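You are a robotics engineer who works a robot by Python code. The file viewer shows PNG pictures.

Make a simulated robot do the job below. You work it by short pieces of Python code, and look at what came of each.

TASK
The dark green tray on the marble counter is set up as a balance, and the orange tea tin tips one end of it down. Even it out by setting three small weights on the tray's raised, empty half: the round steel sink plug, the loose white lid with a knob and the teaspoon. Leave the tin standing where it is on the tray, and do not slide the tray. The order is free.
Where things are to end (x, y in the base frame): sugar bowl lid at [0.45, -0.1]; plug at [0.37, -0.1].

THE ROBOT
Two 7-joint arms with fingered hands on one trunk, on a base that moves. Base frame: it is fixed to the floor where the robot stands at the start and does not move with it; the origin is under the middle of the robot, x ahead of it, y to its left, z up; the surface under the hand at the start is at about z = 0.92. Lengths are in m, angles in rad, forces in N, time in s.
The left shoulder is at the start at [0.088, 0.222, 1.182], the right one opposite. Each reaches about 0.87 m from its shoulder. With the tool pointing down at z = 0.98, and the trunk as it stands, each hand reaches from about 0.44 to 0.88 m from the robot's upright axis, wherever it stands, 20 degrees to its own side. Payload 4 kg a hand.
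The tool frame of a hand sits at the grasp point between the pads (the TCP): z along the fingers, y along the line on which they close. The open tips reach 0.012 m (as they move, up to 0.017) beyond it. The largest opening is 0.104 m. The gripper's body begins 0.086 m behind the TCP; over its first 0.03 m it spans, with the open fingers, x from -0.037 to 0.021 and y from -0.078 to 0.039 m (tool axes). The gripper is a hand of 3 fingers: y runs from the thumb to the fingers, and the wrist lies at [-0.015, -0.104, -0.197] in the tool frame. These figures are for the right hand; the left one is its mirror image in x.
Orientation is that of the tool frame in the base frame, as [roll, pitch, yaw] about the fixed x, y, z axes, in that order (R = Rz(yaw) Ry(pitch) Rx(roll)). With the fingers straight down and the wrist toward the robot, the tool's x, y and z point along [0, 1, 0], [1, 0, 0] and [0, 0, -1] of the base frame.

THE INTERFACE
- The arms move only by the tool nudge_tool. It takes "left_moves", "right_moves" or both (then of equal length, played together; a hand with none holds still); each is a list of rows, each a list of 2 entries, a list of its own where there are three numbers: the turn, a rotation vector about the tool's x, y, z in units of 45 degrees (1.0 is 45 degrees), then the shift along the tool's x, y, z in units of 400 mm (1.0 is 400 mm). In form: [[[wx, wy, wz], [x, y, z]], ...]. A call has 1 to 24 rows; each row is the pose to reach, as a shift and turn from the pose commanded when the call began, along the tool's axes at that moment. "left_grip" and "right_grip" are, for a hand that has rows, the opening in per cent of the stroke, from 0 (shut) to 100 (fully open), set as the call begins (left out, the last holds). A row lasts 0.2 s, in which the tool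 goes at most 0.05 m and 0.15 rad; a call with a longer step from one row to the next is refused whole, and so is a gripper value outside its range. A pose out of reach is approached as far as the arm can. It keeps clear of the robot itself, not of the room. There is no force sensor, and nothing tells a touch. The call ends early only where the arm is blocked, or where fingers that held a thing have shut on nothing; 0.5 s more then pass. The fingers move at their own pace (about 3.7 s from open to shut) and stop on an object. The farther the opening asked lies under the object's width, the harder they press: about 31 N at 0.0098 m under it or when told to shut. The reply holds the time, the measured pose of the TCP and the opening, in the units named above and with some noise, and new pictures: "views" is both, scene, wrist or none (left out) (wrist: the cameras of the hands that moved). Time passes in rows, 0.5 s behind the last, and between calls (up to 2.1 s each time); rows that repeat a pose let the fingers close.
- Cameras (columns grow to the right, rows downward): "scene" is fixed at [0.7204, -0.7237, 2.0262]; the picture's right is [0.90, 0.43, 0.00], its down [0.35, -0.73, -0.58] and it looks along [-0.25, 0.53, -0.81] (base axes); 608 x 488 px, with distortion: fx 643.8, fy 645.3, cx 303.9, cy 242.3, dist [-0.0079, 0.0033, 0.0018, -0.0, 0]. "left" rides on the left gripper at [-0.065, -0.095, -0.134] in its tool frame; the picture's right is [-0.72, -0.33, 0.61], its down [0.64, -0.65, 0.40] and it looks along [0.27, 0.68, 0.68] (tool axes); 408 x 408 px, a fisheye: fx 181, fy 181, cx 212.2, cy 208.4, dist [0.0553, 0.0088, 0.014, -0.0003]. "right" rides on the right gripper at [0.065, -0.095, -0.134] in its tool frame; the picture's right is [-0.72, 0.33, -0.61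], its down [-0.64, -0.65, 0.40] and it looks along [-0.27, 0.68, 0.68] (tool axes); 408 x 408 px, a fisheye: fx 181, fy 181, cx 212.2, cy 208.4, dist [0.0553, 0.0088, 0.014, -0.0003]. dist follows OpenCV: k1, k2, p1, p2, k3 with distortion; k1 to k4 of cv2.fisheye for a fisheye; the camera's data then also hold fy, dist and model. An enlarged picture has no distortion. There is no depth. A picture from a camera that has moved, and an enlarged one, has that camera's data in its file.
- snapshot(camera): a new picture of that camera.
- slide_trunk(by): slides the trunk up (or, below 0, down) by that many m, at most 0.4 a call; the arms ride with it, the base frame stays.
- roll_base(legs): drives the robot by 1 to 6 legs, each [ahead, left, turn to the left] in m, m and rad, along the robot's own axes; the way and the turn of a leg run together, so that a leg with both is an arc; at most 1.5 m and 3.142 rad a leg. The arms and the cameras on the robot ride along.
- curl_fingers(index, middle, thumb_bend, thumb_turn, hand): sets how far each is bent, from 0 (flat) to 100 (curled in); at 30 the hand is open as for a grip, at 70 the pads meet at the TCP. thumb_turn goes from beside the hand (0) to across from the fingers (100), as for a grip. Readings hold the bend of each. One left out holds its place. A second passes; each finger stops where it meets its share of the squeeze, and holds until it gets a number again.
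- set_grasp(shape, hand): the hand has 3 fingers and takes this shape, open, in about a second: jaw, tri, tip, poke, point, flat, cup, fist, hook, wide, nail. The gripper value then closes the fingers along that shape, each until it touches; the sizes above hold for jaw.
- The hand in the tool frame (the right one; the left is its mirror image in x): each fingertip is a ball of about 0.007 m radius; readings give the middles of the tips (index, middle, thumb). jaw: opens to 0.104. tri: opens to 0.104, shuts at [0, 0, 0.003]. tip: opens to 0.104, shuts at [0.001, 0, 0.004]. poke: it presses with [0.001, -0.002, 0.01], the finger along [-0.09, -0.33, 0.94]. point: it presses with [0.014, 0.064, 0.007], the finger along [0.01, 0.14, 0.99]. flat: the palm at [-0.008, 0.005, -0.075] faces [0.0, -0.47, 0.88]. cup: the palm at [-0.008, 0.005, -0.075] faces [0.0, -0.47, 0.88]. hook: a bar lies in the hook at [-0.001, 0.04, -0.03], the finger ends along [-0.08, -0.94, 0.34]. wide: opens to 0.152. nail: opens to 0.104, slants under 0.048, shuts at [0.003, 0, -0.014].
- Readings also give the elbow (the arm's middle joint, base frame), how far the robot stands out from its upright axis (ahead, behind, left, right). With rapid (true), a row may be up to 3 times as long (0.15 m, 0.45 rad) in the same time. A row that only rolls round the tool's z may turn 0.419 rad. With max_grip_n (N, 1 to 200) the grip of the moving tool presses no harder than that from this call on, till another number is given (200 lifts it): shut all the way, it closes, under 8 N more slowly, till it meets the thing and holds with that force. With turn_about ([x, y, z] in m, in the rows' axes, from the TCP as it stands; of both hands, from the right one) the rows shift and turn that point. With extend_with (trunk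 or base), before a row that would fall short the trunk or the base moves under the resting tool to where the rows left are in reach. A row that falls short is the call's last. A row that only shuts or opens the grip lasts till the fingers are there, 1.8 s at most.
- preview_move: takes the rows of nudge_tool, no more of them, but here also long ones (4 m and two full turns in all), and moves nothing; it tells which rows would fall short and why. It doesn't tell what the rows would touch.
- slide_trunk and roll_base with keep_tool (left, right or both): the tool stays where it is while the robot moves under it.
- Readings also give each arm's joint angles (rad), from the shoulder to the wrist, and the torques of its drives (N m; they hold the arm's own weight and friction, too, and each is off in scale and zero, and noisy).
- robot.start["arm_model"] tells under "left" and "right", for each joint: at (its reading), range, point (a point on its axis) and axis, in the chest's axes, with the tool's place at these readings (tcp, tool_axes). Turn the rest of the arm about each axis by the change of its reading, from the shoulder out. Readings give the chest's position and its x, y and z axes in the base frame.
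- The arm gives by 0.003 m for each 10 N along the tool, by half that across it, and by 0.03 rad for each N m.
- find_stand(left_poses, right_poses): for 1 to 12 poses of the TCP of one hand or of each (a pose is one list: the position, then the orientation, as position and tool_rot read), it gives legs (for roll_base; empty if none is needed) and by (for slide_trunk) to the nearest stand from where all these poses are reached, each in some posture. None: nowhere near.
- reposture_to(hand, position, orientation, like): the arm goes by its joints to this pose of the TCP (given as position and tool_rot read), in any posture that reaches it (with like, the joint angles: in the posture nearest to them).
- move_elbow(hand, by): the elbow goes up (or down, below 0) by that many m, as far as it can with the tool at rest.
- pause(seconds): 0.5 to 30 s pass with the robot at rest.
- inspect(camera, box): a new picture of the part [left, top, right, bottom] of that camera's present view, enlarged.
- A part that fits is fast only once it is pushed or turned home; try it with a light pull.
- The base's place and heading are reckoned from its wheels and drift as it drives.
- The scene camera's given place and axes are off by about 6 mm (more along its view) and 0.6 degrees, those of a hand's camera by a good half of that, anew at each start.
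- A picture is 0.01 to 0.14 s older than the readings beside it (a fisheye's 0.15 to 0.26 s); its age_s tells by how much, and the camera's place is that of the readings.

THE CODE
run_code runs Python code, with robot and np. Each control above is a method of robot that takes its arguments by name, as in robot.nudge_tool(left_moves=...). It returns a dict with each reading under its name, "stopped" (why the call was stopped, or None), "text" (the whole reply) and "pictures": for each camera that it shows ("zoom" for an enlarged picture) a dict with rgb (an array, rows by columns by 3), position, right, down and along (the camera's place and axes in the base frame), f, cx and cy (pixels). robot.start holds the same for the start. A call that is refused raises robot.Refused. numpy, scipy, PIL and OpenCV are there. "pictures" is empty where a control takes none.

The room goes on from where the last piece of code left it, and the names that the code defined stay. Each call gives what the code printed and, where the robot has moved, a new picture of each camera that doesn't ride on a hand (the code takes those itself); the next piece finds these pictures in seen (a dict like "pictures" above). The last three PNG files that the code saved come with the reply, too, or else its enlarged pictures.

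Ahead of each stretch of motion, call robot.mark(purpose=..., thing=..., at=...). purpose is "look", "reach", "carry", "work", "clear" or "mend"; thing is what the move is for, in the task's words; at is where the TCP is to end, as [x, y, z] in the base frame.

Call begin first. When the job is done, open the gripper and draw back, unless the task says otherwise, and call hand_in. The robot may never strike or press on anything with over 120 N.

Request:
begin()

```text
The code runs in /workdir/runs/start0.
t: 0.0
left_position: [0.5943, 0.1439, 1.1323]
left_tool_rot: [-3.14, -0.004, 1.573]
left_gripper_width: 0.1037
left_shape: jaw
left_bend: [30.0, 30.0, 30.0, 97.0]
left_fingertips: [[-0.0056, 0.0572, 0.0024], [0.0109, 0.0594, 0.0036], [-0.0007, -0.059, 0.0017]]
left_joint angles: [1.08, 0.632, -0.305, 1.864, 0.737, -2.014, 0.745]
left_joint torques: [15.12, 5.0, 4.74, 1.56, -0.38, 0.39, -0.06]
left_elbow: [0.3687, 0.346, 1.0968]
right_position: [0.5021, -0.3796, 1.171]
right_tool_rot: [-3.14, -0.002, 1.57]
right_gripper_width: 0.1036
right_shape: jaw
right_bend: [30.0, 30.0, 30.0, 97.0]
right_fingertips: [[0.0058, 0.0584, 0.0032], [-0.011, 0.0583, 0.0036], [-0.0005, -0.0596, 0.0013]]
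right_joint angles: [0.841, 1.85, -0.419, 1.976, 1.681, -1.26, 0.55]
right_joint torques: [8.75, 8.31, 6.81, -1.81, -0.19, 0.5, 0.13]
right_elbow: [0.1177, -0.5233, 1.2812]
trunk travel left (down, up): [-0.587, 0.353]
robot x, y, heading: [-0.0024, 0.003, 0.005]
stands out: [0.67, 0.307, 0.423, 0.602]
chest position: [0.0036, -0.0013, 1.1702]
chest axes: [[1.0, 0.0, -0.0024], [0.0, 1.0, 0.0011], [0.0024, -0.0011, 1.0]]
at 0 s; pictures: scene
```

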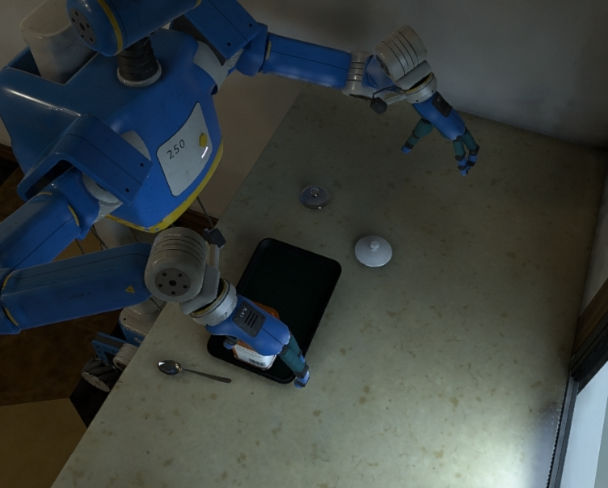

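```python
from PIL import Image
import cv2, json
print(robot.start.keys())
print(robot.start['arm_model'])
def save(p,name,scale=1):
    im=Image.fromarray(np.asarray(p['rgb']).astype(np.uint8))
    if scale!=1: im=im.resize((int(im.width*scale),int(im.height*scale)),Image.LANCZOS)
    im.save(name)
s=robot.snapshot(camera='scene'); S0=s['pictures']['scene']
print({k:v for k,v in S0.items() if k!='rgb'})
z=robot.inspect(camera='scene',box=[140,160,420,410]); Z0=z['pictures']['zoom']; print({k:v for k,v in Z0.items() if k!='rgb'}, Z0['rgb'].shape)
save(Z0,'z0.png')
L0=robot.snapshot(camera='left')['pictures']['left']; R0=robot.snapshot(camera='right')['pictures']['right']
save(L0,'l0.png',2); save(R0,'r0.png',2)
print({k:v for k,v in R0.items() if k!='rgb'})
```

```text
dict_keys(['stopped', 'text', 't', 'left_position', 'left_tool_rot', 'left_gripper_width', 'left_shape', 'left_bend', 'left_fingertips', 'left_joint angles', 'left_joint torques', 'left_elbow', 'right_position', 'right_tool_rot', 'right_gripper_width', 'right_shape', 'right_bend', 'right_fingertips', 'right_joint angles', 'right_joint torques', 'right_elbow', 'trunk travel left (down, up)', 'robot x, y, heading', 'stands out', 'chest position', 'chest axes', 'pictures', 'arm_model'])
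{'left': {'at': [1.08106, 0.63198, -0.30578, 1.86331, 0.73566, -2.01376, 0.74595], 'range': [[-1.15192, 2.96706], [-0.40143, 2.56563], [-2.56563, 2.56563], [0.03491, 2.51327], [-2.86234, 2.86234], [-2.00713, 2.00713], [-3.00197, 3.00197]], 'point': [[0.0672, 0.1563, 0.0009], [0.0854, 0.223, 0.0113], [0.1656, 0.2655, -0.0201], [0.3687, 0.3494, -0.073], [0.4249, 0.295, -0.0005], [0.4837, 0.1618, 0.1612], [0.5169, 0.1618, 0.1174]], 'axis': [[0.0007, -0.9557, -0.2945], [0.4684, -0.2599, 0.8444], [-0.835, -0.4424, 0.3271], [0.1341, -0.7403, -0.6588], [-0.2702, 0.6123, -0.743], [-0.5404, -0.7351, -0.4093], [-0.6041, 0.0004, 0.7969]], 'slides': [False, False, False, False, False, False, False], 'tcp': [0.5887, 0.1466, -0.0357], 'tool_axes': [[-0.0006, 1.0, -0.001], [1.0, 0.0006, 0.0029], [0.0029, -0.001, -1.0]]}, 'right': {'at': [0.84055, 1.85092, -0.4194, 1.97571, 1.68093, -1.2596, 0.54995], 'range': [[-1.15192, 2.96706], [-0.40143, 2.56563], [-2.56563, 2.56563], [0.03491, 2.51327], [-2.86234, 2.86234], [-2.00713, 2.00713], [-3.00197, 3.00197]], 'point': [[0.0672, -0.1537, 0.0012], [0.0826, -0.2217, 0.0079], [0.084, -0.3137, 0.0351], [0.1145, -0.5246, 0.1104], [0.2109, -0.4987, 0.1481], [0.392, -0.3907, 0.2018], [0.4252, -0.3908, 0.158]], 'axis': [[-0.0007, -0.955, 0.2965], [-0.6654, -0.2209, -0.7131], [0.0141, -0.9588, 0.2838], [-0.4107, 0.2533, 0.8759], [0.8324, 0.4962, 0.2468], [0.415, -0.8532, 0.3158], [0.6045, -0.0008, -0.7966]], 'slides': [False, False, False, False, False, False, False], 'tcp': [0.4971, -0.3758, 0.0049], 'tool_axes': [[0.0016, 1.0, 0.0002], [1.0, -0.0016, 0.0034], [0.0034, 0.0002, -1.0]]}}
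{'position': array([ 0.7204, -0.7237,  2.0262]), 'right': array([0.9047, 0.426 , 0.    ]), 'down': array([ 0.3458, -0.7343, -0.5842]), 'along': array([-0.2489,  0.5285, -0.8116]), 'f': 643.8, 'cx': 303.9, 'cy': 242.3, 'fy': 645.3, 'dist': array([-0.0079,  0.0033,  0.0018, -0.    ,  0.    ]), 'model': 'radial', 'age_s': 0.048}
{'position': array([ 0.7204, -0.7237,  2.0262]), 'right': array([0.9047, 0.426 , 0.    ]), 'down': array([ 0.3458, -0.7343, -0.5842]), 'along': array([-0.2489,  0.5285, -0.8116]), 'f': 1255.0, 'cx': 350.5, 'cy': 160.4, 'age_s': 0.048} (486, 608, 3)
{'position': array([ 0.4069, -0.3136,  1.3065]), 'right': array([ 0.3262, -0.721 ,  0.6114]), 'down': array([-0.6539, -0.6392, -0.4049]), 'along': array([ 0.6827, -0.2677, -0.6799]), 'f': 181.0, 'cx': 212.2, 'cy': 208.4, 'fy': 181.0, 'dist': array([ 0.0553,  0.0088,  0.014 , -0.0003]), 'model': 'fisheye', 'age_s': 0.229}
at 0 s; pictures: z0.png, l0.png, r0.png
```

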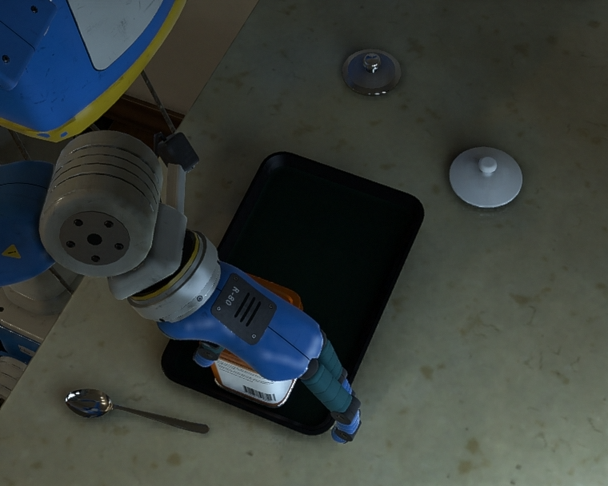

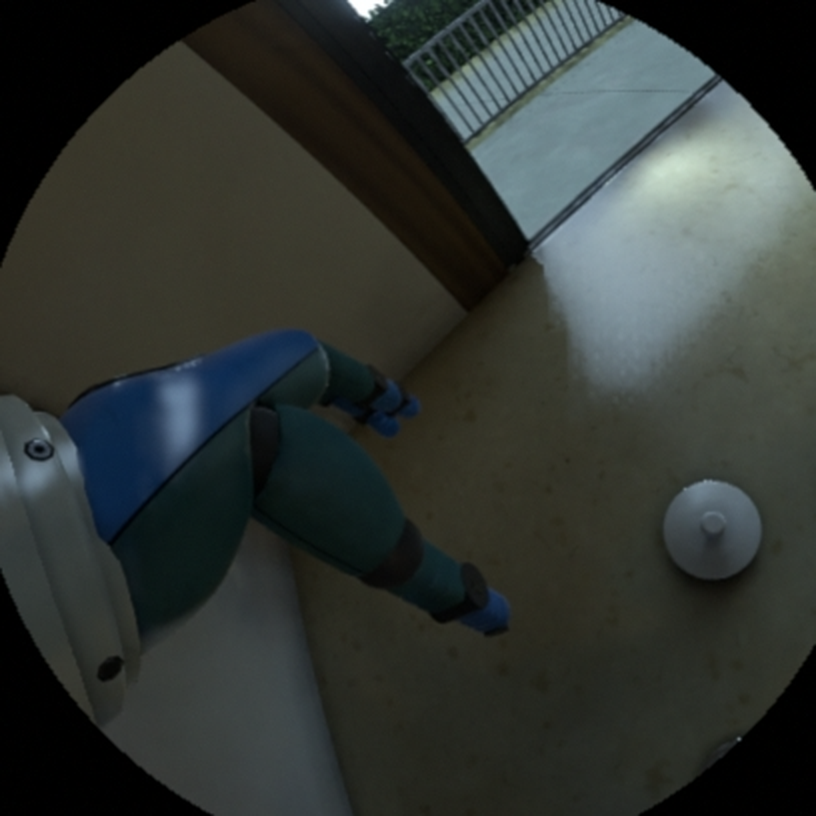

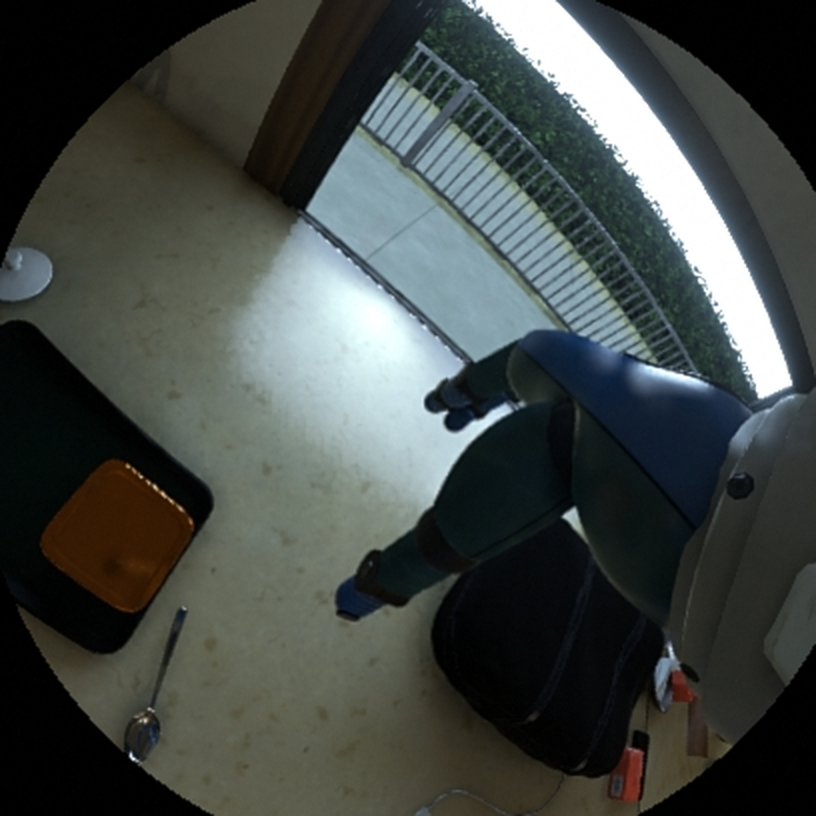

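```python
def gam(rgb,g=0.55):
    return (255*(np.asarray(rgb)/255.)**g).astype(np.uint8)
def saveg(p,name,scale=1,g=0.55):
    q=dict(p); q['rgb']=gam(p['rgb'],g); save(q,name,scale)
def ray(p,u,v):
    fy=p.get('fy',p['f'])
    K=np.array([[p['f'],0,p['cx']],[0,fy,p['cy']],[0,0,1.]])
    pt=np.array([[[u,v]]],float)
    if p.get('model')=='fisheye':
        xd=(u-p['cx'])/p['f']; yd=(v-p['cy'])/fy; td=np.hypot(xd,yd); k=p['dist']; t=td
        for _ in range(30):
            f=t*(1+k[0]*t**2+k[1]*t**4+k[2]*t**6+k[3]*t**8)-td
            t-=f/(1+3*k[0]*t**2+5*k[1]*t**4+7*k[2]*t**6+9*k[3]*t**8)
        d=np.sin(t)*(xd*p['right']+yd*p['down'])/max(td,1e-9)+np.cos(t)*p['along']
        return np.array(p['position']),d/np.linalg.norm(d)
    elif 'dist' in p: x,y=cv2.undistortPoints(pt,K,np.array(p['dist']))[0,0]
    else: x,y=(u-p['cx'])/p['f'],(v-p['cy'])/fy
    d=x*np.array(p['right'])+y*np.array(p['down'])+np.array(p['along'])
    return np.array(p['position']),d/np.linalg.norm(d)
def onz(p,u,v,z):
    o,d=ray(p,u,v); return o+d*(z-o[2])/d[2]
def proj(p,X):
    X=np.atleast_2d(X)-p['position']
    x=X@p['right'];y=X@p['down'];z=X@p['along']; fy=p.get('fy',p['f'])
    if p.get('model')=='fisheye':
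        r=np.hypot(x,y); t=np.arctan2(r,z);k=p['dist']; td=t*(1+k[0]*t**2+k[1]*t**4+k[2]*t**6+k[3]*t**8)
        return np.c_[p['cx']+p['f']*td*x/r,p['cy']+fy*td*y/r]
    x=x/z;y=y/z
    if 'dist' in p:
        k1,k2,p1,p2,k3=p['dist'];r2=x*x+y*y;c=1+k1*r2+k2*r2**2+k3*r2**3
        x,y=x*c+2*p1*x*y+p2*(r2+2*x*x),y*c+p1*(r2+2*y*y)+2*p2*x*y
    return np.c_[p['cx']+p['f']*x,p['cy']+fy*y]
def tri(*rays):
    A=np.zeros((3,3));b=np.zeros(3)
    for o,d in rays:
        M=np.eye(3)-np.outer(d,d);A+=M;b+=M@o
    X=np.linalg.solve(A,b)
    return X,[np.linalg.norm((np.eye(3)-np.outer(d,d))@(X-o)) for o,d in rays]
def zoom(cam,box):
    return robot.inspect(camera=cam,box=box)['pictures']['zoom']
np.set_printoptions(precision=4,suppress=True)
Zp=zoom('scene',[285,172,345,220]); Zl=zoom('scene',[343,227,403,275]); Zs=zoom('scene',[145,335,245,415])
saveg(Zp,'a.png',1.5);saveg(Zl,'b.png',1.5);saveg(Zs,'c.png',1.5)
print(Zp['rgb'].shape,Zp['f'],Zl['f'],Zs['f'])
```

```text
(486, 608, 3) 6518.1 6518.1 3913.0
at 0 s; pictures: a.png, b.png, c.png
```

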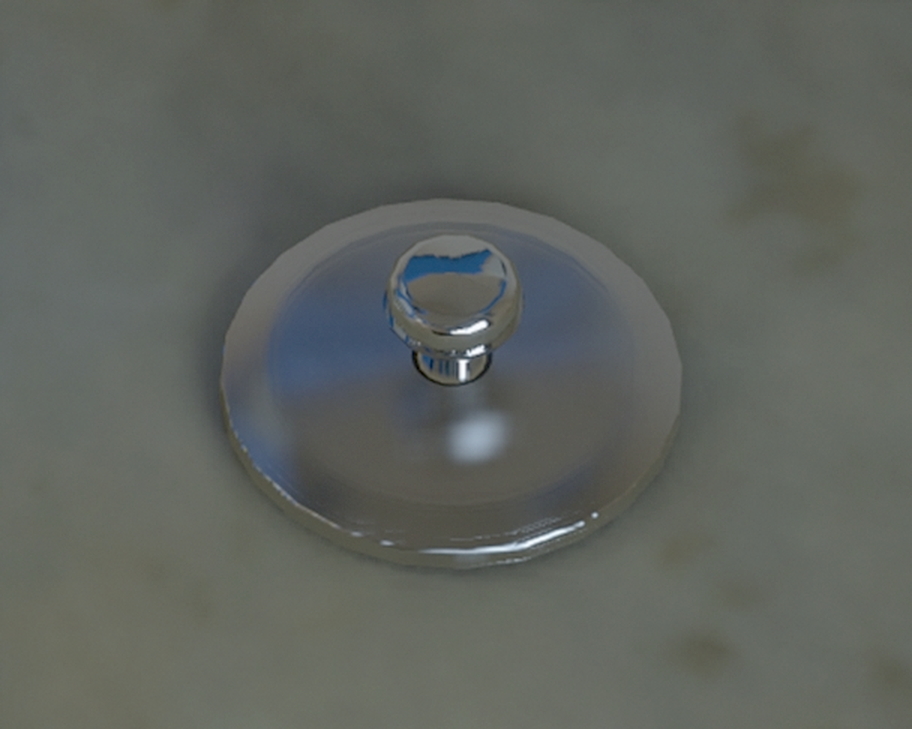

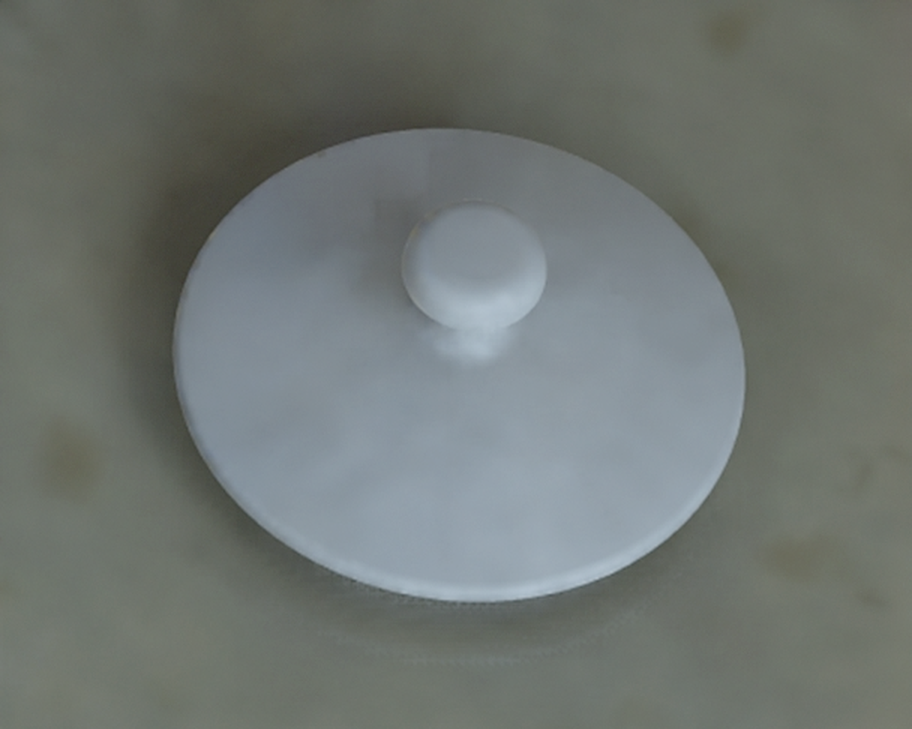

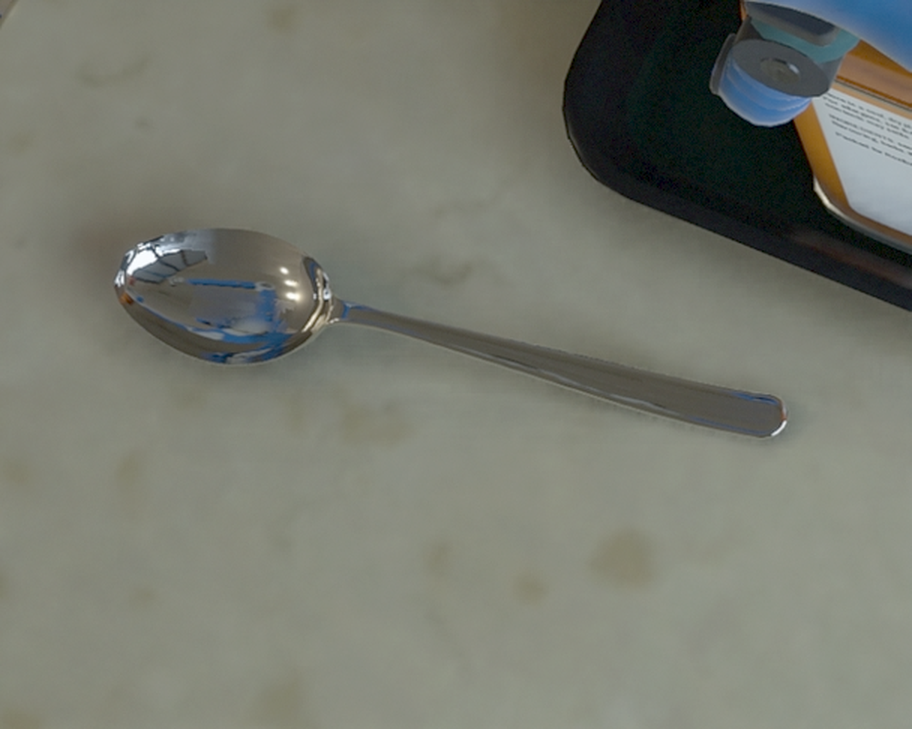

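```python
Zt=zoom('scene',[180,230,380,390]); saveg(Zt,'a.png',1.5,0.4)
Zrs=zoom('right',[35,295,125,385]); saveg(Zrs,'b.png',2)
Zll=zoom('left',[320,230,390,300]); saveg(Zll,'c.png',2)
print({k:v for k,v in Zrs.items() if k!='rgb'},Zrs['rgb'].shape)
```

```text
{'position': array([ 0.4069, -0.3136,  1.3065]), 'right': array([ 0.3262, -0.721 ,  0.6114]), 'down': array([-0.6539, -0.6392, -0.4049]), 'along': array([ 0.6827, -0.2677, -0.6799]), 'f': 255.6, 'cx': 547.8, 'cy': -140.2, 'age_s': 0.229} (408, 408, 3)
at 0 s; pictures: a.png, b.png, c.png
```

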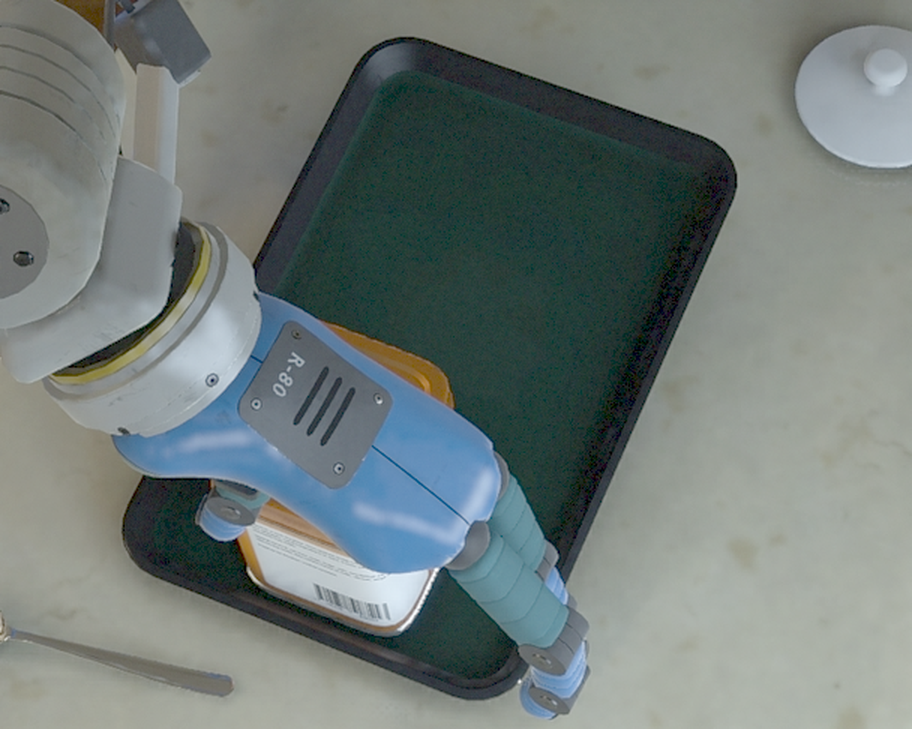

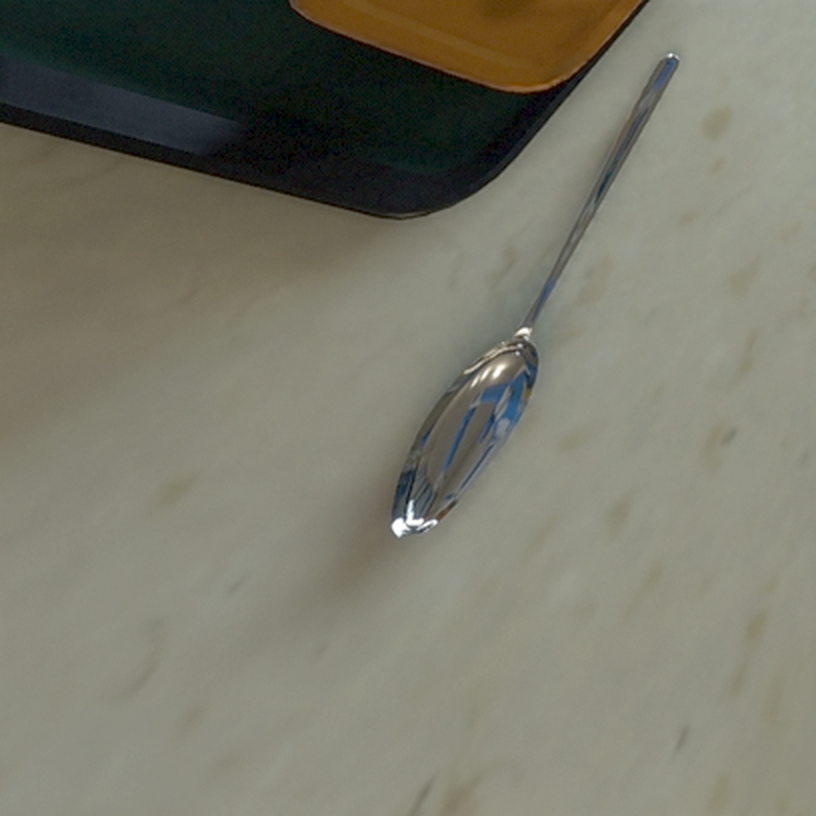

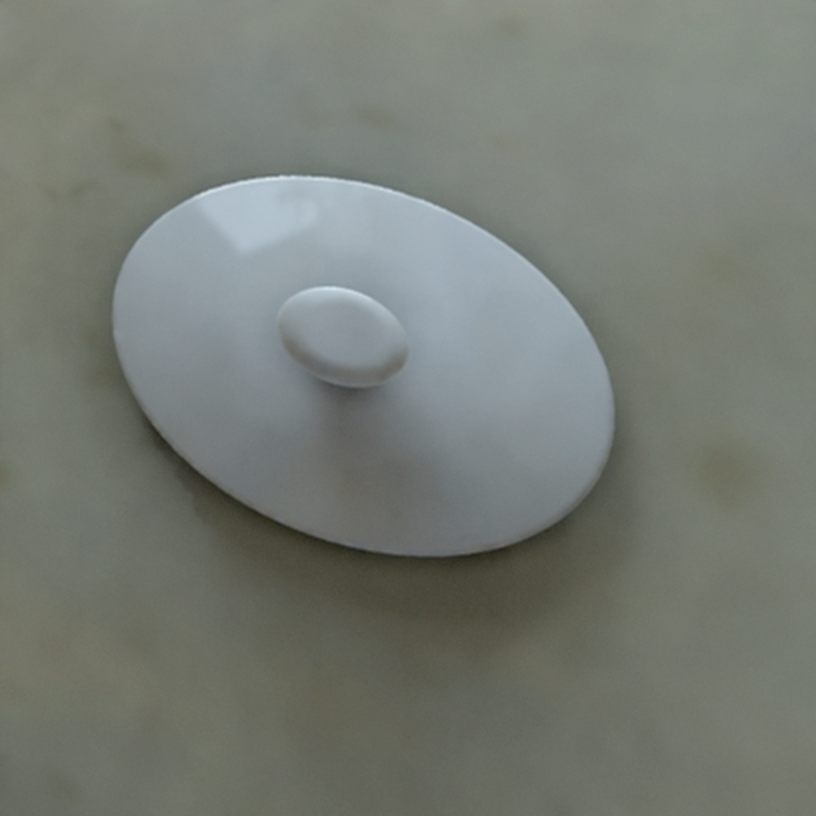

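```python
def R_(p,u,v,s): return ray(p,(u+0.5)/s-0.5,(v+0.5)/s-0.5)
def O_(p,u,v,s,z): return onz(p,(u+0.5)/s-0.5,(v+0.5)/s-0.5,z)
print('lid knob',tri(R_(Zl,474,265,1.5),R_(Zll,343,336,2)))
print('lid centre',tri(R_(Zl,459,364,1.5),R_(Zll,355,360,2)))
print('spoon end',tri(R_(Zs,786,418,1.5),R_(Zrs,673,54,2)))
print('spoon neck',tri(R_(Zs,335,308,1.5),R_(Zrs,523,335,2)))
print('spoon tip',tri(R_(Zs,116,282,1.5),R_(Zrs,400,537,2)))
def fitcirc(P):
    P=np.array(P);A=np.c_[2*P[:,0],2*P[:,1],np.ones(len(P))];b=(P[:,:2]**2).sum(1)
    x=np.linalg.lstsq(A,b,rcond=None)[0];r=np.sqrt(x[2]+x[0]**2+x[1]**2)
    return x[:2],r,np.std(np.linalg.norm(P[:,:2]-x[:2],axis=1))
for z in (0.92,0.925,0.93,0.935):
    print(z,'lid scene',fitcirc([O_(Zl,u,v,1.5,z) for u,v in [(174,350),(445,128),(745,380),(475,600),(260,186),(660,204),(260,524),(680,528)]]),
      'left',fitcirc([O_(Zll,u,v,2,z) for u,v in [(113,315),(295,176),(615,415),(430,556),(200,194),(520,256),(220,486),(570,510)]]))
    print(z,'plug',fitcirc([O_(Zp,u,v,1.5,z) for u,v in [(222,375),(450,198),(682,375),(450,553)]]))
for z in (0.935,0.94,0.945,0.95): print(z,'plug knob',O_(Zp,454,283,1.5,z),np.linalg.norm(O_(Zp,385,295,1.5,z)-O_(Zp,523,295,1.5,z)), 'lid knob',O_(Zl,474,265,1.5,z+0.01),np.linalg.norm(O_(Zl,402,265,1.5,z)-O_(Zl,547,265,1.5,z)))
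for z in (0.93,0.94,0.95,0.96): print(z,[O_(Zt,u,v,1.5,z) for u,v in [(385,22),(755,150),(495,722),(100,552)]])
Zrt=zoom('right',[0,150,120,335]); saveg(Zrt,'a.png',2,0.4)
Zrl=zoom('right',[0,110,50,160]); saveg(Zrl,'b.png',2)
saveg(R0,'c.png',2.5,0.45)
```

```text
lid knob (array([0.5234, 0.0338, 0.9501]), [np.float64(0.00013852089785753736), np.float64(0.00013852089785751638)])
lid centre (array([0.522 , 0.0331, 0.9272]), [np.float64(0.0014223157696449332), np.float64(0.0014223157696452294)])
spoon end (array([ 0.3986, -0.3402,  0.9222]), [np.float64(0.005482891983069154), np.float64(0.0054828919830692616)])
spoon neck (array([ 0.3058, -0.3619,  0.926 ]), [np.float64(0.004644433829897243), np.float64(0.00464443382989724)])
spoon tip (array([ 0.254 , -0.3709,  0.9075]), [np.float64(0.00366734870663421), np.float64(0.0036673487066341695)])
0.92 lid scene (array([0.522 , 0.0391]), np.float64(0.03965746520533328), np.float64(0.00020130161726819937)) left (array([0.5243, 0.0333]), np.float64(0.04082493286108629), np.float64(0.00013323694850147746))
0.92 plug (array([0.3495, 0.1205]), np.float64(0.03382020415504014), np.float64(3.512614932538965e-05))
0.925 lid scene (array([0.5229, 0.0356]), np.float64(0.03947821432301272), np.float64(0.00020039173832553505)) left (array([0.5239, 0.0339]), np.float64(0.040235147642056525), np.float64(0.00013131211538241935))
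0.925 plug (array([0.3512, 0.1167]), np.float64(0.033667337566017905), np.float64(3.496737989249257e-05))
0.93 lid scene (array([0.5238, 0.0322]), np.float64(0.03929896344068575), np.float64(0.00019948185938291785)) left (array([0.5235, 0.0346]), np.float64(0.039645362423028366), np.float64(0.00012938728226335905))
0.93 plug (array([0.3528, 0.1129]), np.float64(0.03351447097699568), np.float64(3.480861045963995e-05))
0.935 lid scene (array([0.5247, 0.0287]), np.float64(0.039119712558364855), np.float64(0.00019857198044025766)) left (array([0.5232, 0.0353]), np.float64(0.03905557720400675), np.float64(0.00012746244914429048))
0.935 plug (array([0.3545, 0.1091]), np.float64(0.03336160438797471), np.float64(3.464984102682328e-05))
0.935 plug knob [0.3477 0.1247 0.935 ] 0.02011983421446755 lid knob [0.5224 0.0374 0.945 ] 0.019892902540340783
0.94 plug knob [0.3494 0.1208 0.94  ] 0.020027642892003882 lid knob [0.5233 0.0339 0.95  ] 0.01980175104409654
0.945 plug knob [0.3511 0.1169 0.945 ] 0.01993545156954026 lid knob [0.5242 0.0303 0.955 ] 0.019710599547852297
0.95 plug knob [0.3528 0.113  0.95  ] 0.01984326024707664 lid knob [0.5251 0.0268 0.96  ] 0.01961944805160806
0.93 [array([ 0.3   , -0.0273,  0.93  ]), array([ 0.4834, -0.02  ,  0.93  ]), array([ 0.4972, -0.3148,  0.93  ]), array([ 0.3181, -0.3174,  0.93  ])]
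0.94 [array([ 0.3038, -0.0336,  0.94  ]), array([ 0.4855, -0.0264,  0.94  ]), array([ 0.4992, -0.3185,  0.94  ]), array([ 0.3218, -0.3211,  0.94  ])]
0.95 [array([ 0.3077, -0.04  ,  0.95  ]), array([ 0.4877, -0.0328,  0.95  ]), array([ 0.5012, -0.3223,  0.95  ]), array([ 0.3255, -0.3249,  0.95  ])]
0.96 [array([ 0.3115, -0.0463,  0.96  ]), array([ 0.4899, -0.0393,  0.96  ]), array([ 0.5033, -0.326 ,  0.96  ]), array([ 0.3291, -0.3286,  0.96  ])]
at 0 s; pictures: a.png, b.png, c.png
```

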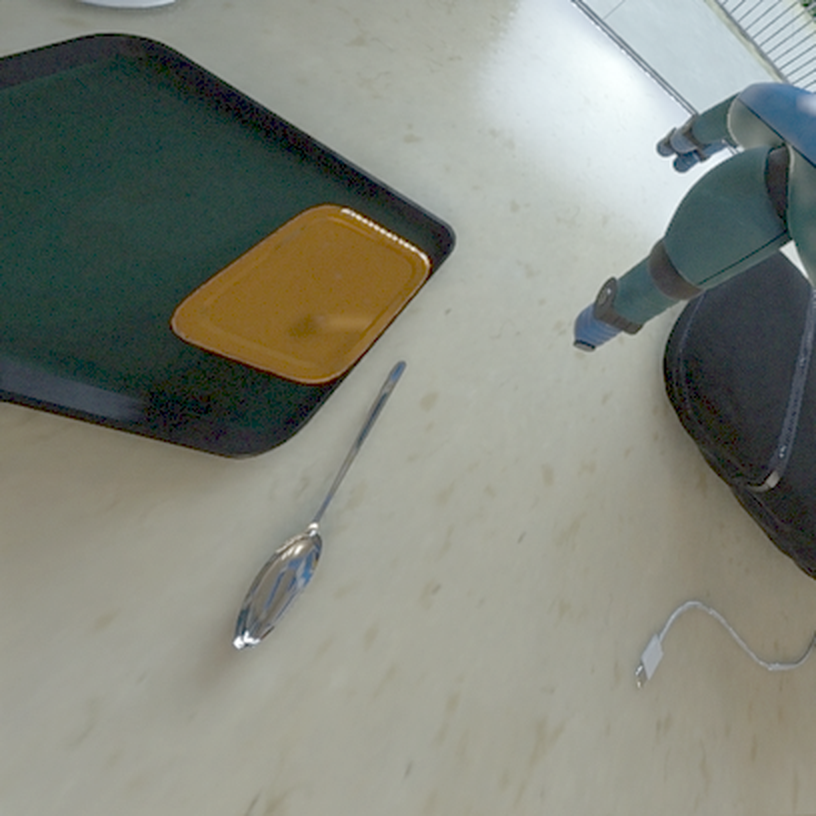

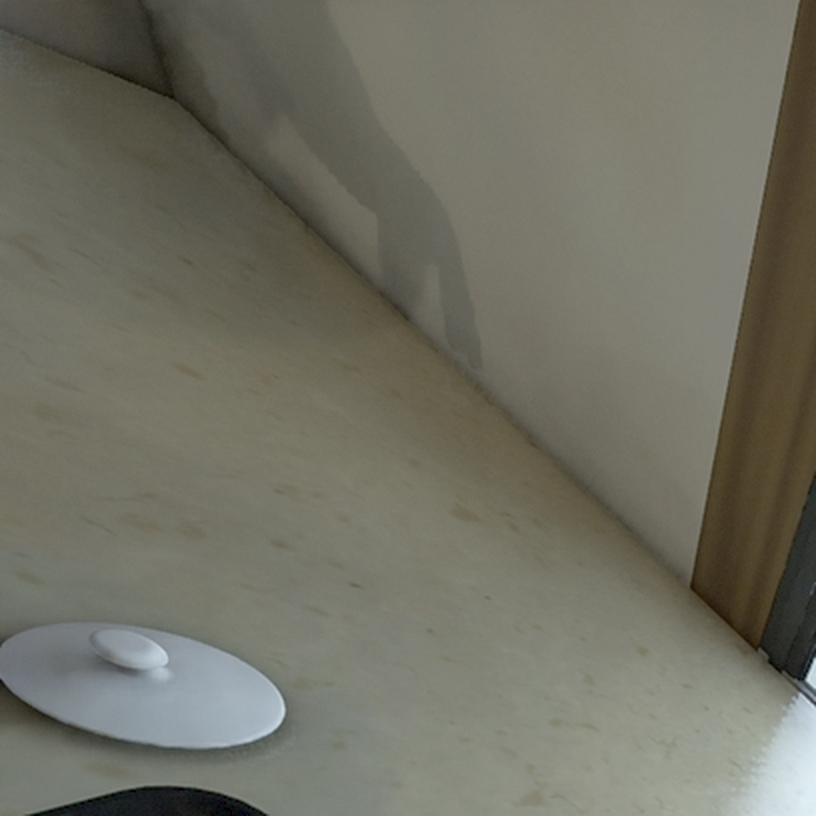

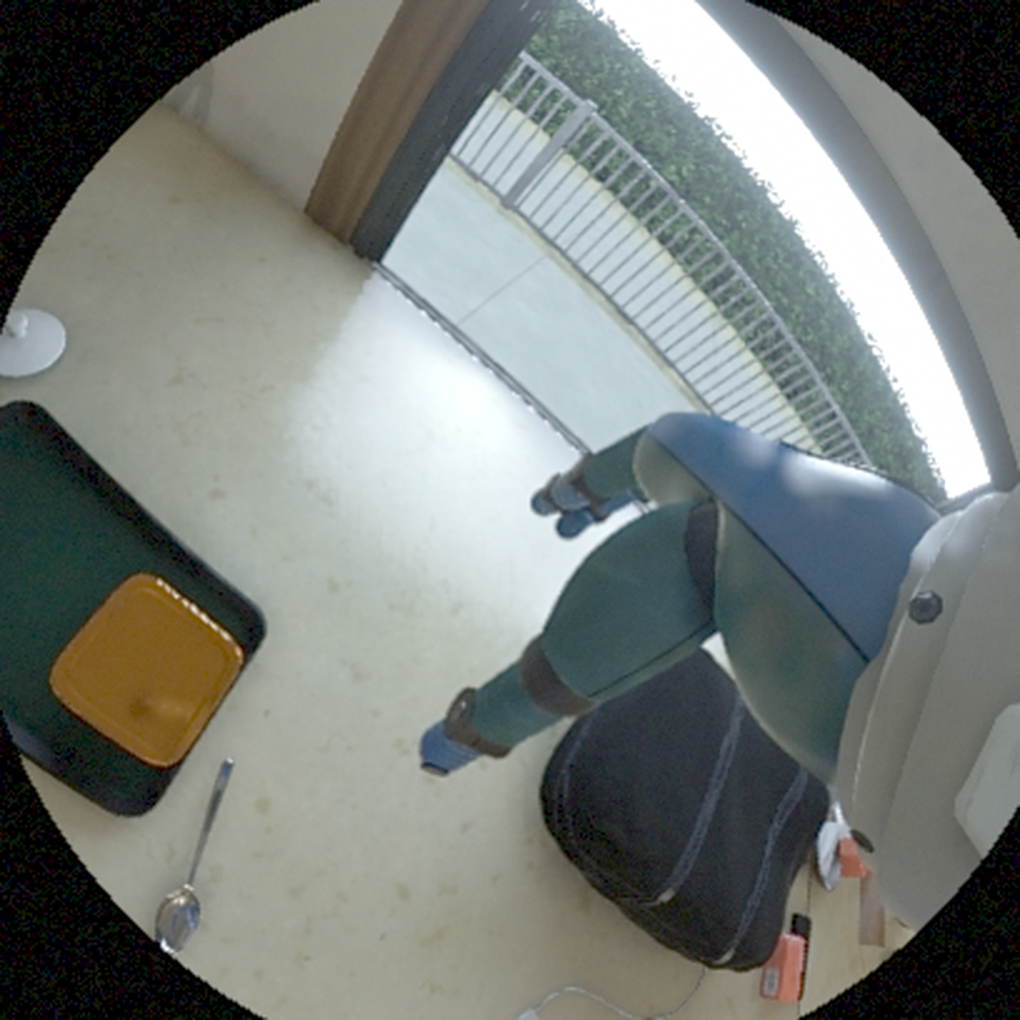

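```python
def ortho(p,z,xr=(0.2,0.9),yr=(-0.6,0.35),res=0.001):
    xs=np.arange(xr[1],xr[0],-res); ys=np.arange(yr[1],yr[0],-res)
    X,Y=np.meshgrid(xs,ys,indexing='ij'); P=np.c_[X.ravel(),Y.ravel(),np.full(X.size,z)]
    uv=proj(p,P).reshape(X.shape+(2,)).astype(np.float32)
    ok=(((P-p['position'])@p['along'])>0.01).reshape(X.shape)
    h,w=p['rgb'].shape[:2]
    ok&=(uv[...,0]>1)&(uv[...,0]<w-2)&(uv[...,1]>1)&(uv[...,1]<h-2)
    im=cv2.remap(np.asarray(p['rgb']).astype(np.uint8),uv[...,0],uv[...,1],cv2.INTER_LINEAR)
    im[~ok]=0
    return im,ok
def mosaic(ps,z,**k):
    acc=None
    for p in ps:
        im,ok=ortho(p,z,**k)
        if acc is None: acc=np.zeros(im.shape);n=np.zeros(ok.shape)
        acc+=im;n+=ok
    return (acc/np.maximum(n,1)[...,None]).astype(np.uint8),n>0
SC=[zoom('scene',[u,v,u+200,v+160]) for u in (60,230,400) for v in (80,200,328)]
RC=[zoom('right',[u,v,u+100,v+100]) for u in (10,80,150) for v in (70,150,230,300)]
LC=[zoom('left',[u,v,u+100,v+100]) for u in (160,230,300) for v in (70,150,230,300)]
Ms,Mo=mosaic(SC,0.92);Mr,Ro=mosaic(RC,0.92);Ml,Lo=mosaic(LC,0.92)
for m,n in ((Ms,'a'),(Mr,'b'),(Ml,'c')): Image.fromarray(gam(m)).save(n+'.png')
```

```text
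at 0 s; pictures: a.png, b.png, c.png
```

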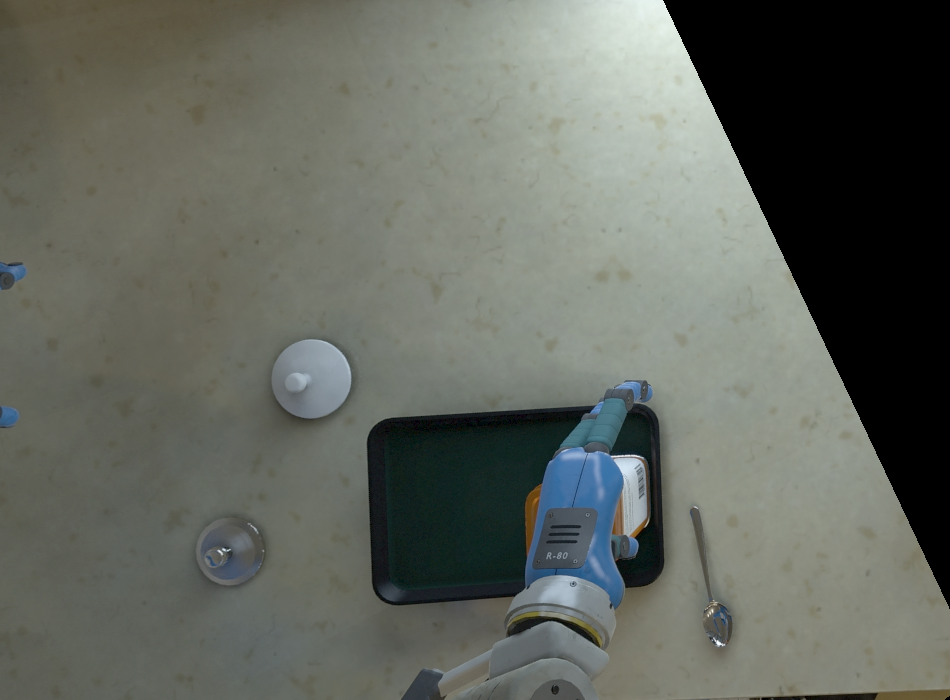

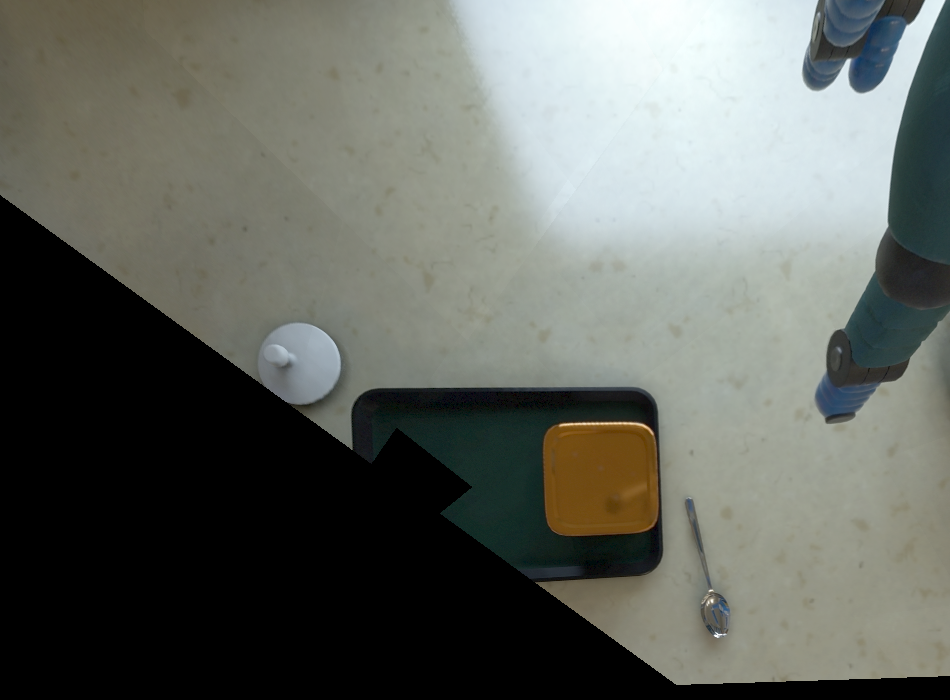

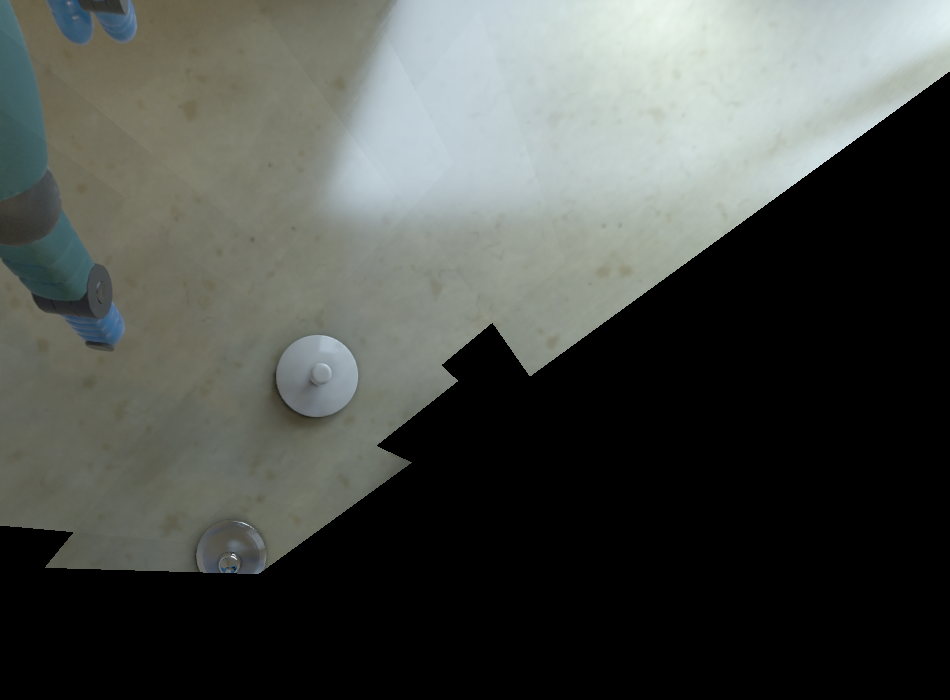

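```python
from scipy.spatial.transform import Rotation as Rot
from scipy.optimize import least_squares
def hp(m):
    g=np.log(m.astype(np.float32)[...,2]+5)
    return cv2.GaussianBlur(g,(0,0),1.5)-cv2.GaussianBlur(g,(0,0),8)
def match(A,B,h=24,sr=26,step=30,thr=0.7,xr=0.9,yr=0.35,res=0.001,z=0.92):
    a,b=hp(A),hp(B);out=[]
    for i in range(h+sr,A.shape[0]-h-sr,step):
        for j in range(h+sr,A.shape[1]-h-sr,step):
            t=a[i-h:i+h,j-h:j+h]
            if np.abs(t).max()>0.33 or t.std()<0.008 or A[i-h:i+h,j-h:j+h,1].min()<20: continue
            r=cv2.matchTemplate(b[i-h-sr:i+h+sr,j-h-sr:j+h+sr],t,cv2.TM_CCOEFF_NORMED)
            _,mx,_,(x,y)=cv2.minMaxLoc(r)
            if mx<thr or not(0<x<2*sr and 0<y<2*sr): continue
            dx=(r[y,x-1]-r[y,x+1])/(2*(r[y,x-1]+r[y,x+1]-2*mx));dy=(r[y-1,x]-r[y+1,x])/(2*(r[y-1,x]+r[y+1,x]-2*mx))
            out.append([xr-i*res,yr-j*res,z,xr-(i+y+dy-sr)*res,yr-(j+x+dx-sr)*res,z])
    return np.array(out)
mr=match(Ms,Mr);ml=match(Ms,Ml);print(len(mr),len(ml))
print(np.c_[mr[:,:2],(mr[:,3:5]-mr[:,:2])*1000][::8]);print(np.c_[ml[:,:2],(ml[:,3:5]-ml[:,:2])*1000][::8])
print([p['position'] for p in RC[:4]],[p['along'] for p in RC[:4]])
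Zfl=zoom('scene',[392,115,487,191]);Zfr=zoom('scene',[215,315,320,399])
def drawtips(p,hand,name,sc,st=robot.start):
    Rm=Rot.from_euler('xyz',st[hand+'_tool_rot']).as_matrix();T=np.array(st[hand+'_position'])+np.array(st[hand+'_fingertips'])@Rm.T
    im=cv2.resize(gam(p['rgb']),None,fx=sc,fy=sc,interpolation=cv2.INTER_CUBIC)
    for X,(u,v) in zip(T,proj(p,T)):
        r=0.007*p['f']/((X-p['position'])@p['along'])*sc
        cv2.circle(im,(int((u+.5)*sc),int((v+.5)*sc)),int(r),(255,0,0),1);print(hand,(u+.5)*sc,(v+.5)*sc,r)
    Image.fromarray(im).save(name); return T
TL=drawtips(Zfl,'left','a.png',1.5);TR=drawtips(Zfr,'right','b.png',1.5)
```

```text
220 137
[[  0.85     0.3     18.583   19.1626]
 [  0.85    -0.03    15.8999  10.4105]
 [  0.82     0.27    19.3483  18.6519]
 [  0.82    -0.06    14.9144   9.6441]
 [  0.79     0.27    17.4168  17.4476]
 [  0.79     0.03    15.1733  10.7676]
 [  0.79    -0.27    12.0614   5.9806]
 [  0.76     0.06    14.4474  11.7612]
 [  0.76    -0.24    11.975    6.0262]
 [  0.73     0.18    15.6659  14.6679]
 [  0.73    -0.06    12.8608   8.8625]
 [  0.7      0.21    14.927   15.179 ]
 [  0.7     -0.09    12.714    8.8232]
 [  0.67     0.15    13.5686  13.1672]
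 [  0.67    -0.15    11.4553   7.439 ]
 [  0.64     0.06    12.4613  11.3107]
 [  0.64    -0.27     9.5409   5.8907]
 [  0.61     0.03    11.822   10.4367]
 [  0.61    -0.3      9.3776   6.0598]
 [  0.58    -0.12    10.3188   7.6313]
 [  0.58    -0.36     8.6843   5.549 ]
 [  0.55    -0.21     9.5624   6.7201]
 [  0.52     0.18   -12.8882  19.7878]
 [  0.49    -0.39     8.407    5.488 ]
 [  0.43    -0.42     8.1089   5.7937]
 [  0.37    -0.42     8.09     6.4218]
 [  0.34    -0.51     8.1687   6.8199]
 [  0.28    -0.45     8.6847   6.6585]]
[[  0.85     0.15     5.5235   7.9306]
 [  0.85    -0.27     5.5053   1.9569]
 [  0.82     0.03     5.0132   4.8081]
 [  0.82    -0.3      5.8412   1.5994]
 [  0.79    -0.12     5.3066   2.6951]
 [  0.76     0.18     3.8522   7.171 ]
 [  0.76    -0.21     5.8945   1.333 ]
 [  0.73     0.15     3.663    7.0463]
 [  0.7      0.24     2.4819   9.6497]
 [  0.7     -0.33     4.9833  -0.1783]
 [  0.67    -0.27     4.5311  -0.3699]
 [  0.64    -0.06     3.1565   1.1555]
 [  0.61     0.09     2.417    3.4709]
 [  0.58     0.12     0.8297   4.4131]
 [  0.52     0.21    -2.2954   5.9631]
 [  0.46     0.3     -3.9037   8.9126]
 [  0.43     0.06    -1.6813   1.4748]
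 [  0.28     0.06    -5.9628 -20.8725]]
[array([ 0.4069, -0.3136,  1.3065]), array([ 0.4069, -0.3136,  1.3065]), array([ 0.4069, -0.3136,  1.3065]), array([ 0.4069, -0.3136,  1.3065])] [array([ 0.6827, -0.2677, -0.6799]), array([ 0.6827, -0.2677, -0.6799]), array([ 0.6827, -0.2677, -0.6799]), array([ 0.6827, -0.2677, -0.6799])]
left 722.593475492659 536.3913511467292 35.94518233412717
left 756.6075763144555 486.95757442402964 35.67441323342527
left 167.08200449557665 332.4957259839311 35.050385845667385
right 799.2274630933478 521.0650792938634 42.49141388994102
right 754.9976811867332 608.6492272367819 42.88694532131461
right 151.58532196222257 269.9056861081092 41.3950749236211
at 0 s; pictures: a.png, b.png
```

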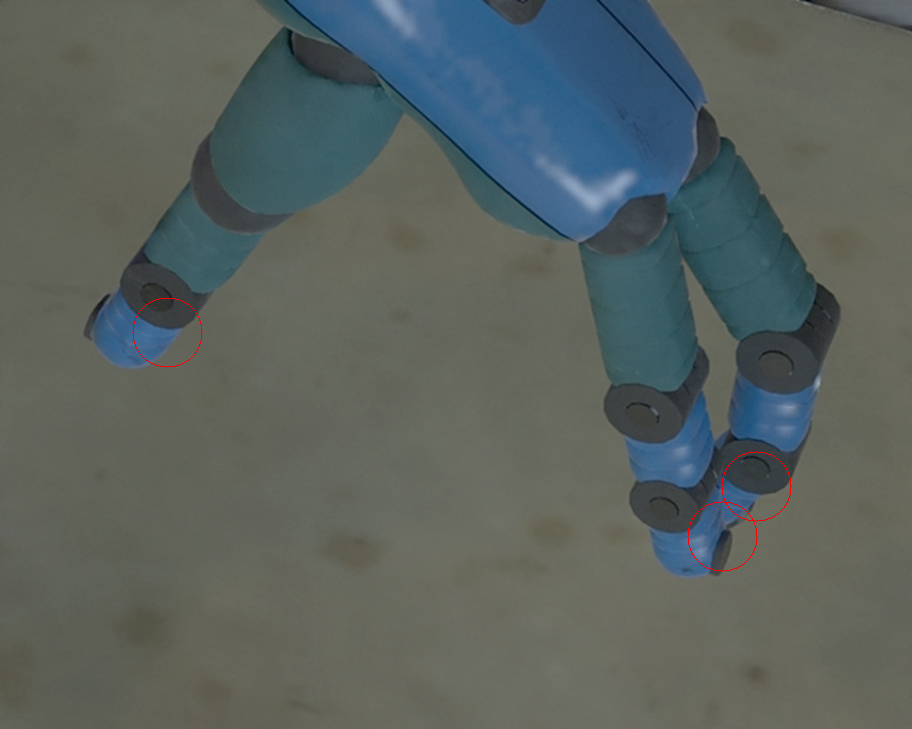

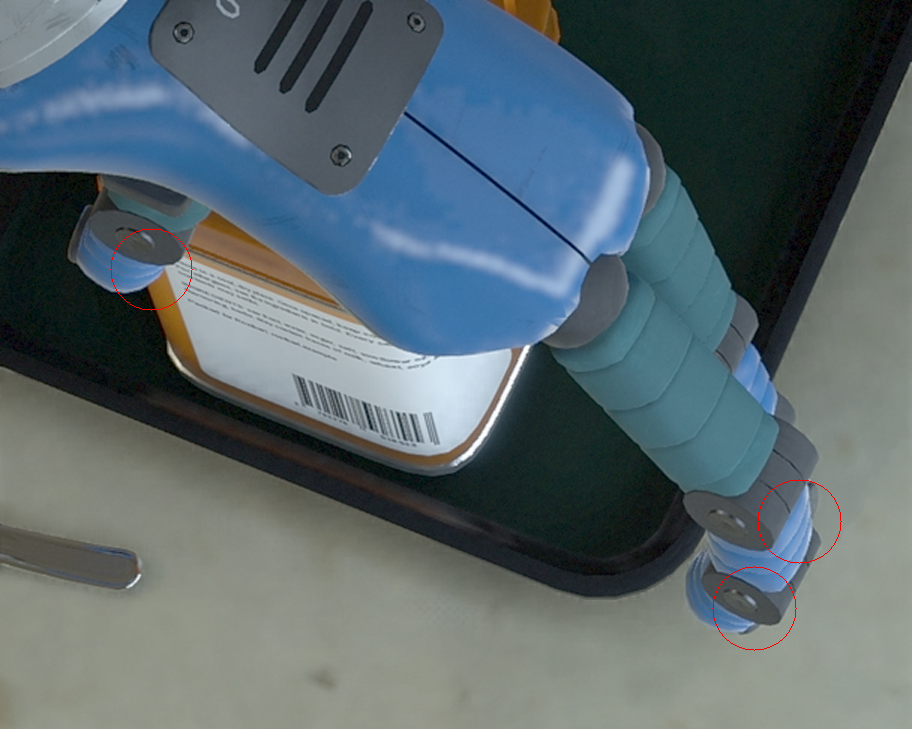

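```python
Zhl=zoom('left',[160,185,290,330]);Zhr=zoom('right',[140,180,270,320])
drawtips(Zhl,'left','a.png',2);drawtips(Zhr,'right','b.png',2)
rs=[robot.snapshot(camera='right') for _ in range(3)]
print([ (r.get('right_position'),r.get('right_tool_rot'),r.get('right_fingertips')) for r in rs]); print(rs[0]['text'])
```

```text
left 293.6770016424954 89.27767420135955 28.218459677817158
left 248.4795798994406 127.8051998482346 27.354930267444765
left 490.55071701903205 574.7710103805146 44.69937260628386
right 491.7960872717384 127.94917876972556 29.814340139248905
right 540.2268748583567 174.27053625528737 29.175678172100525
right 291.382837281747 658.7564354383995 47.54525556566433
[(None, None, None), (None, None, None), (None, None, None)]
taken
at 0 s; pictures: a.png, b.png
```

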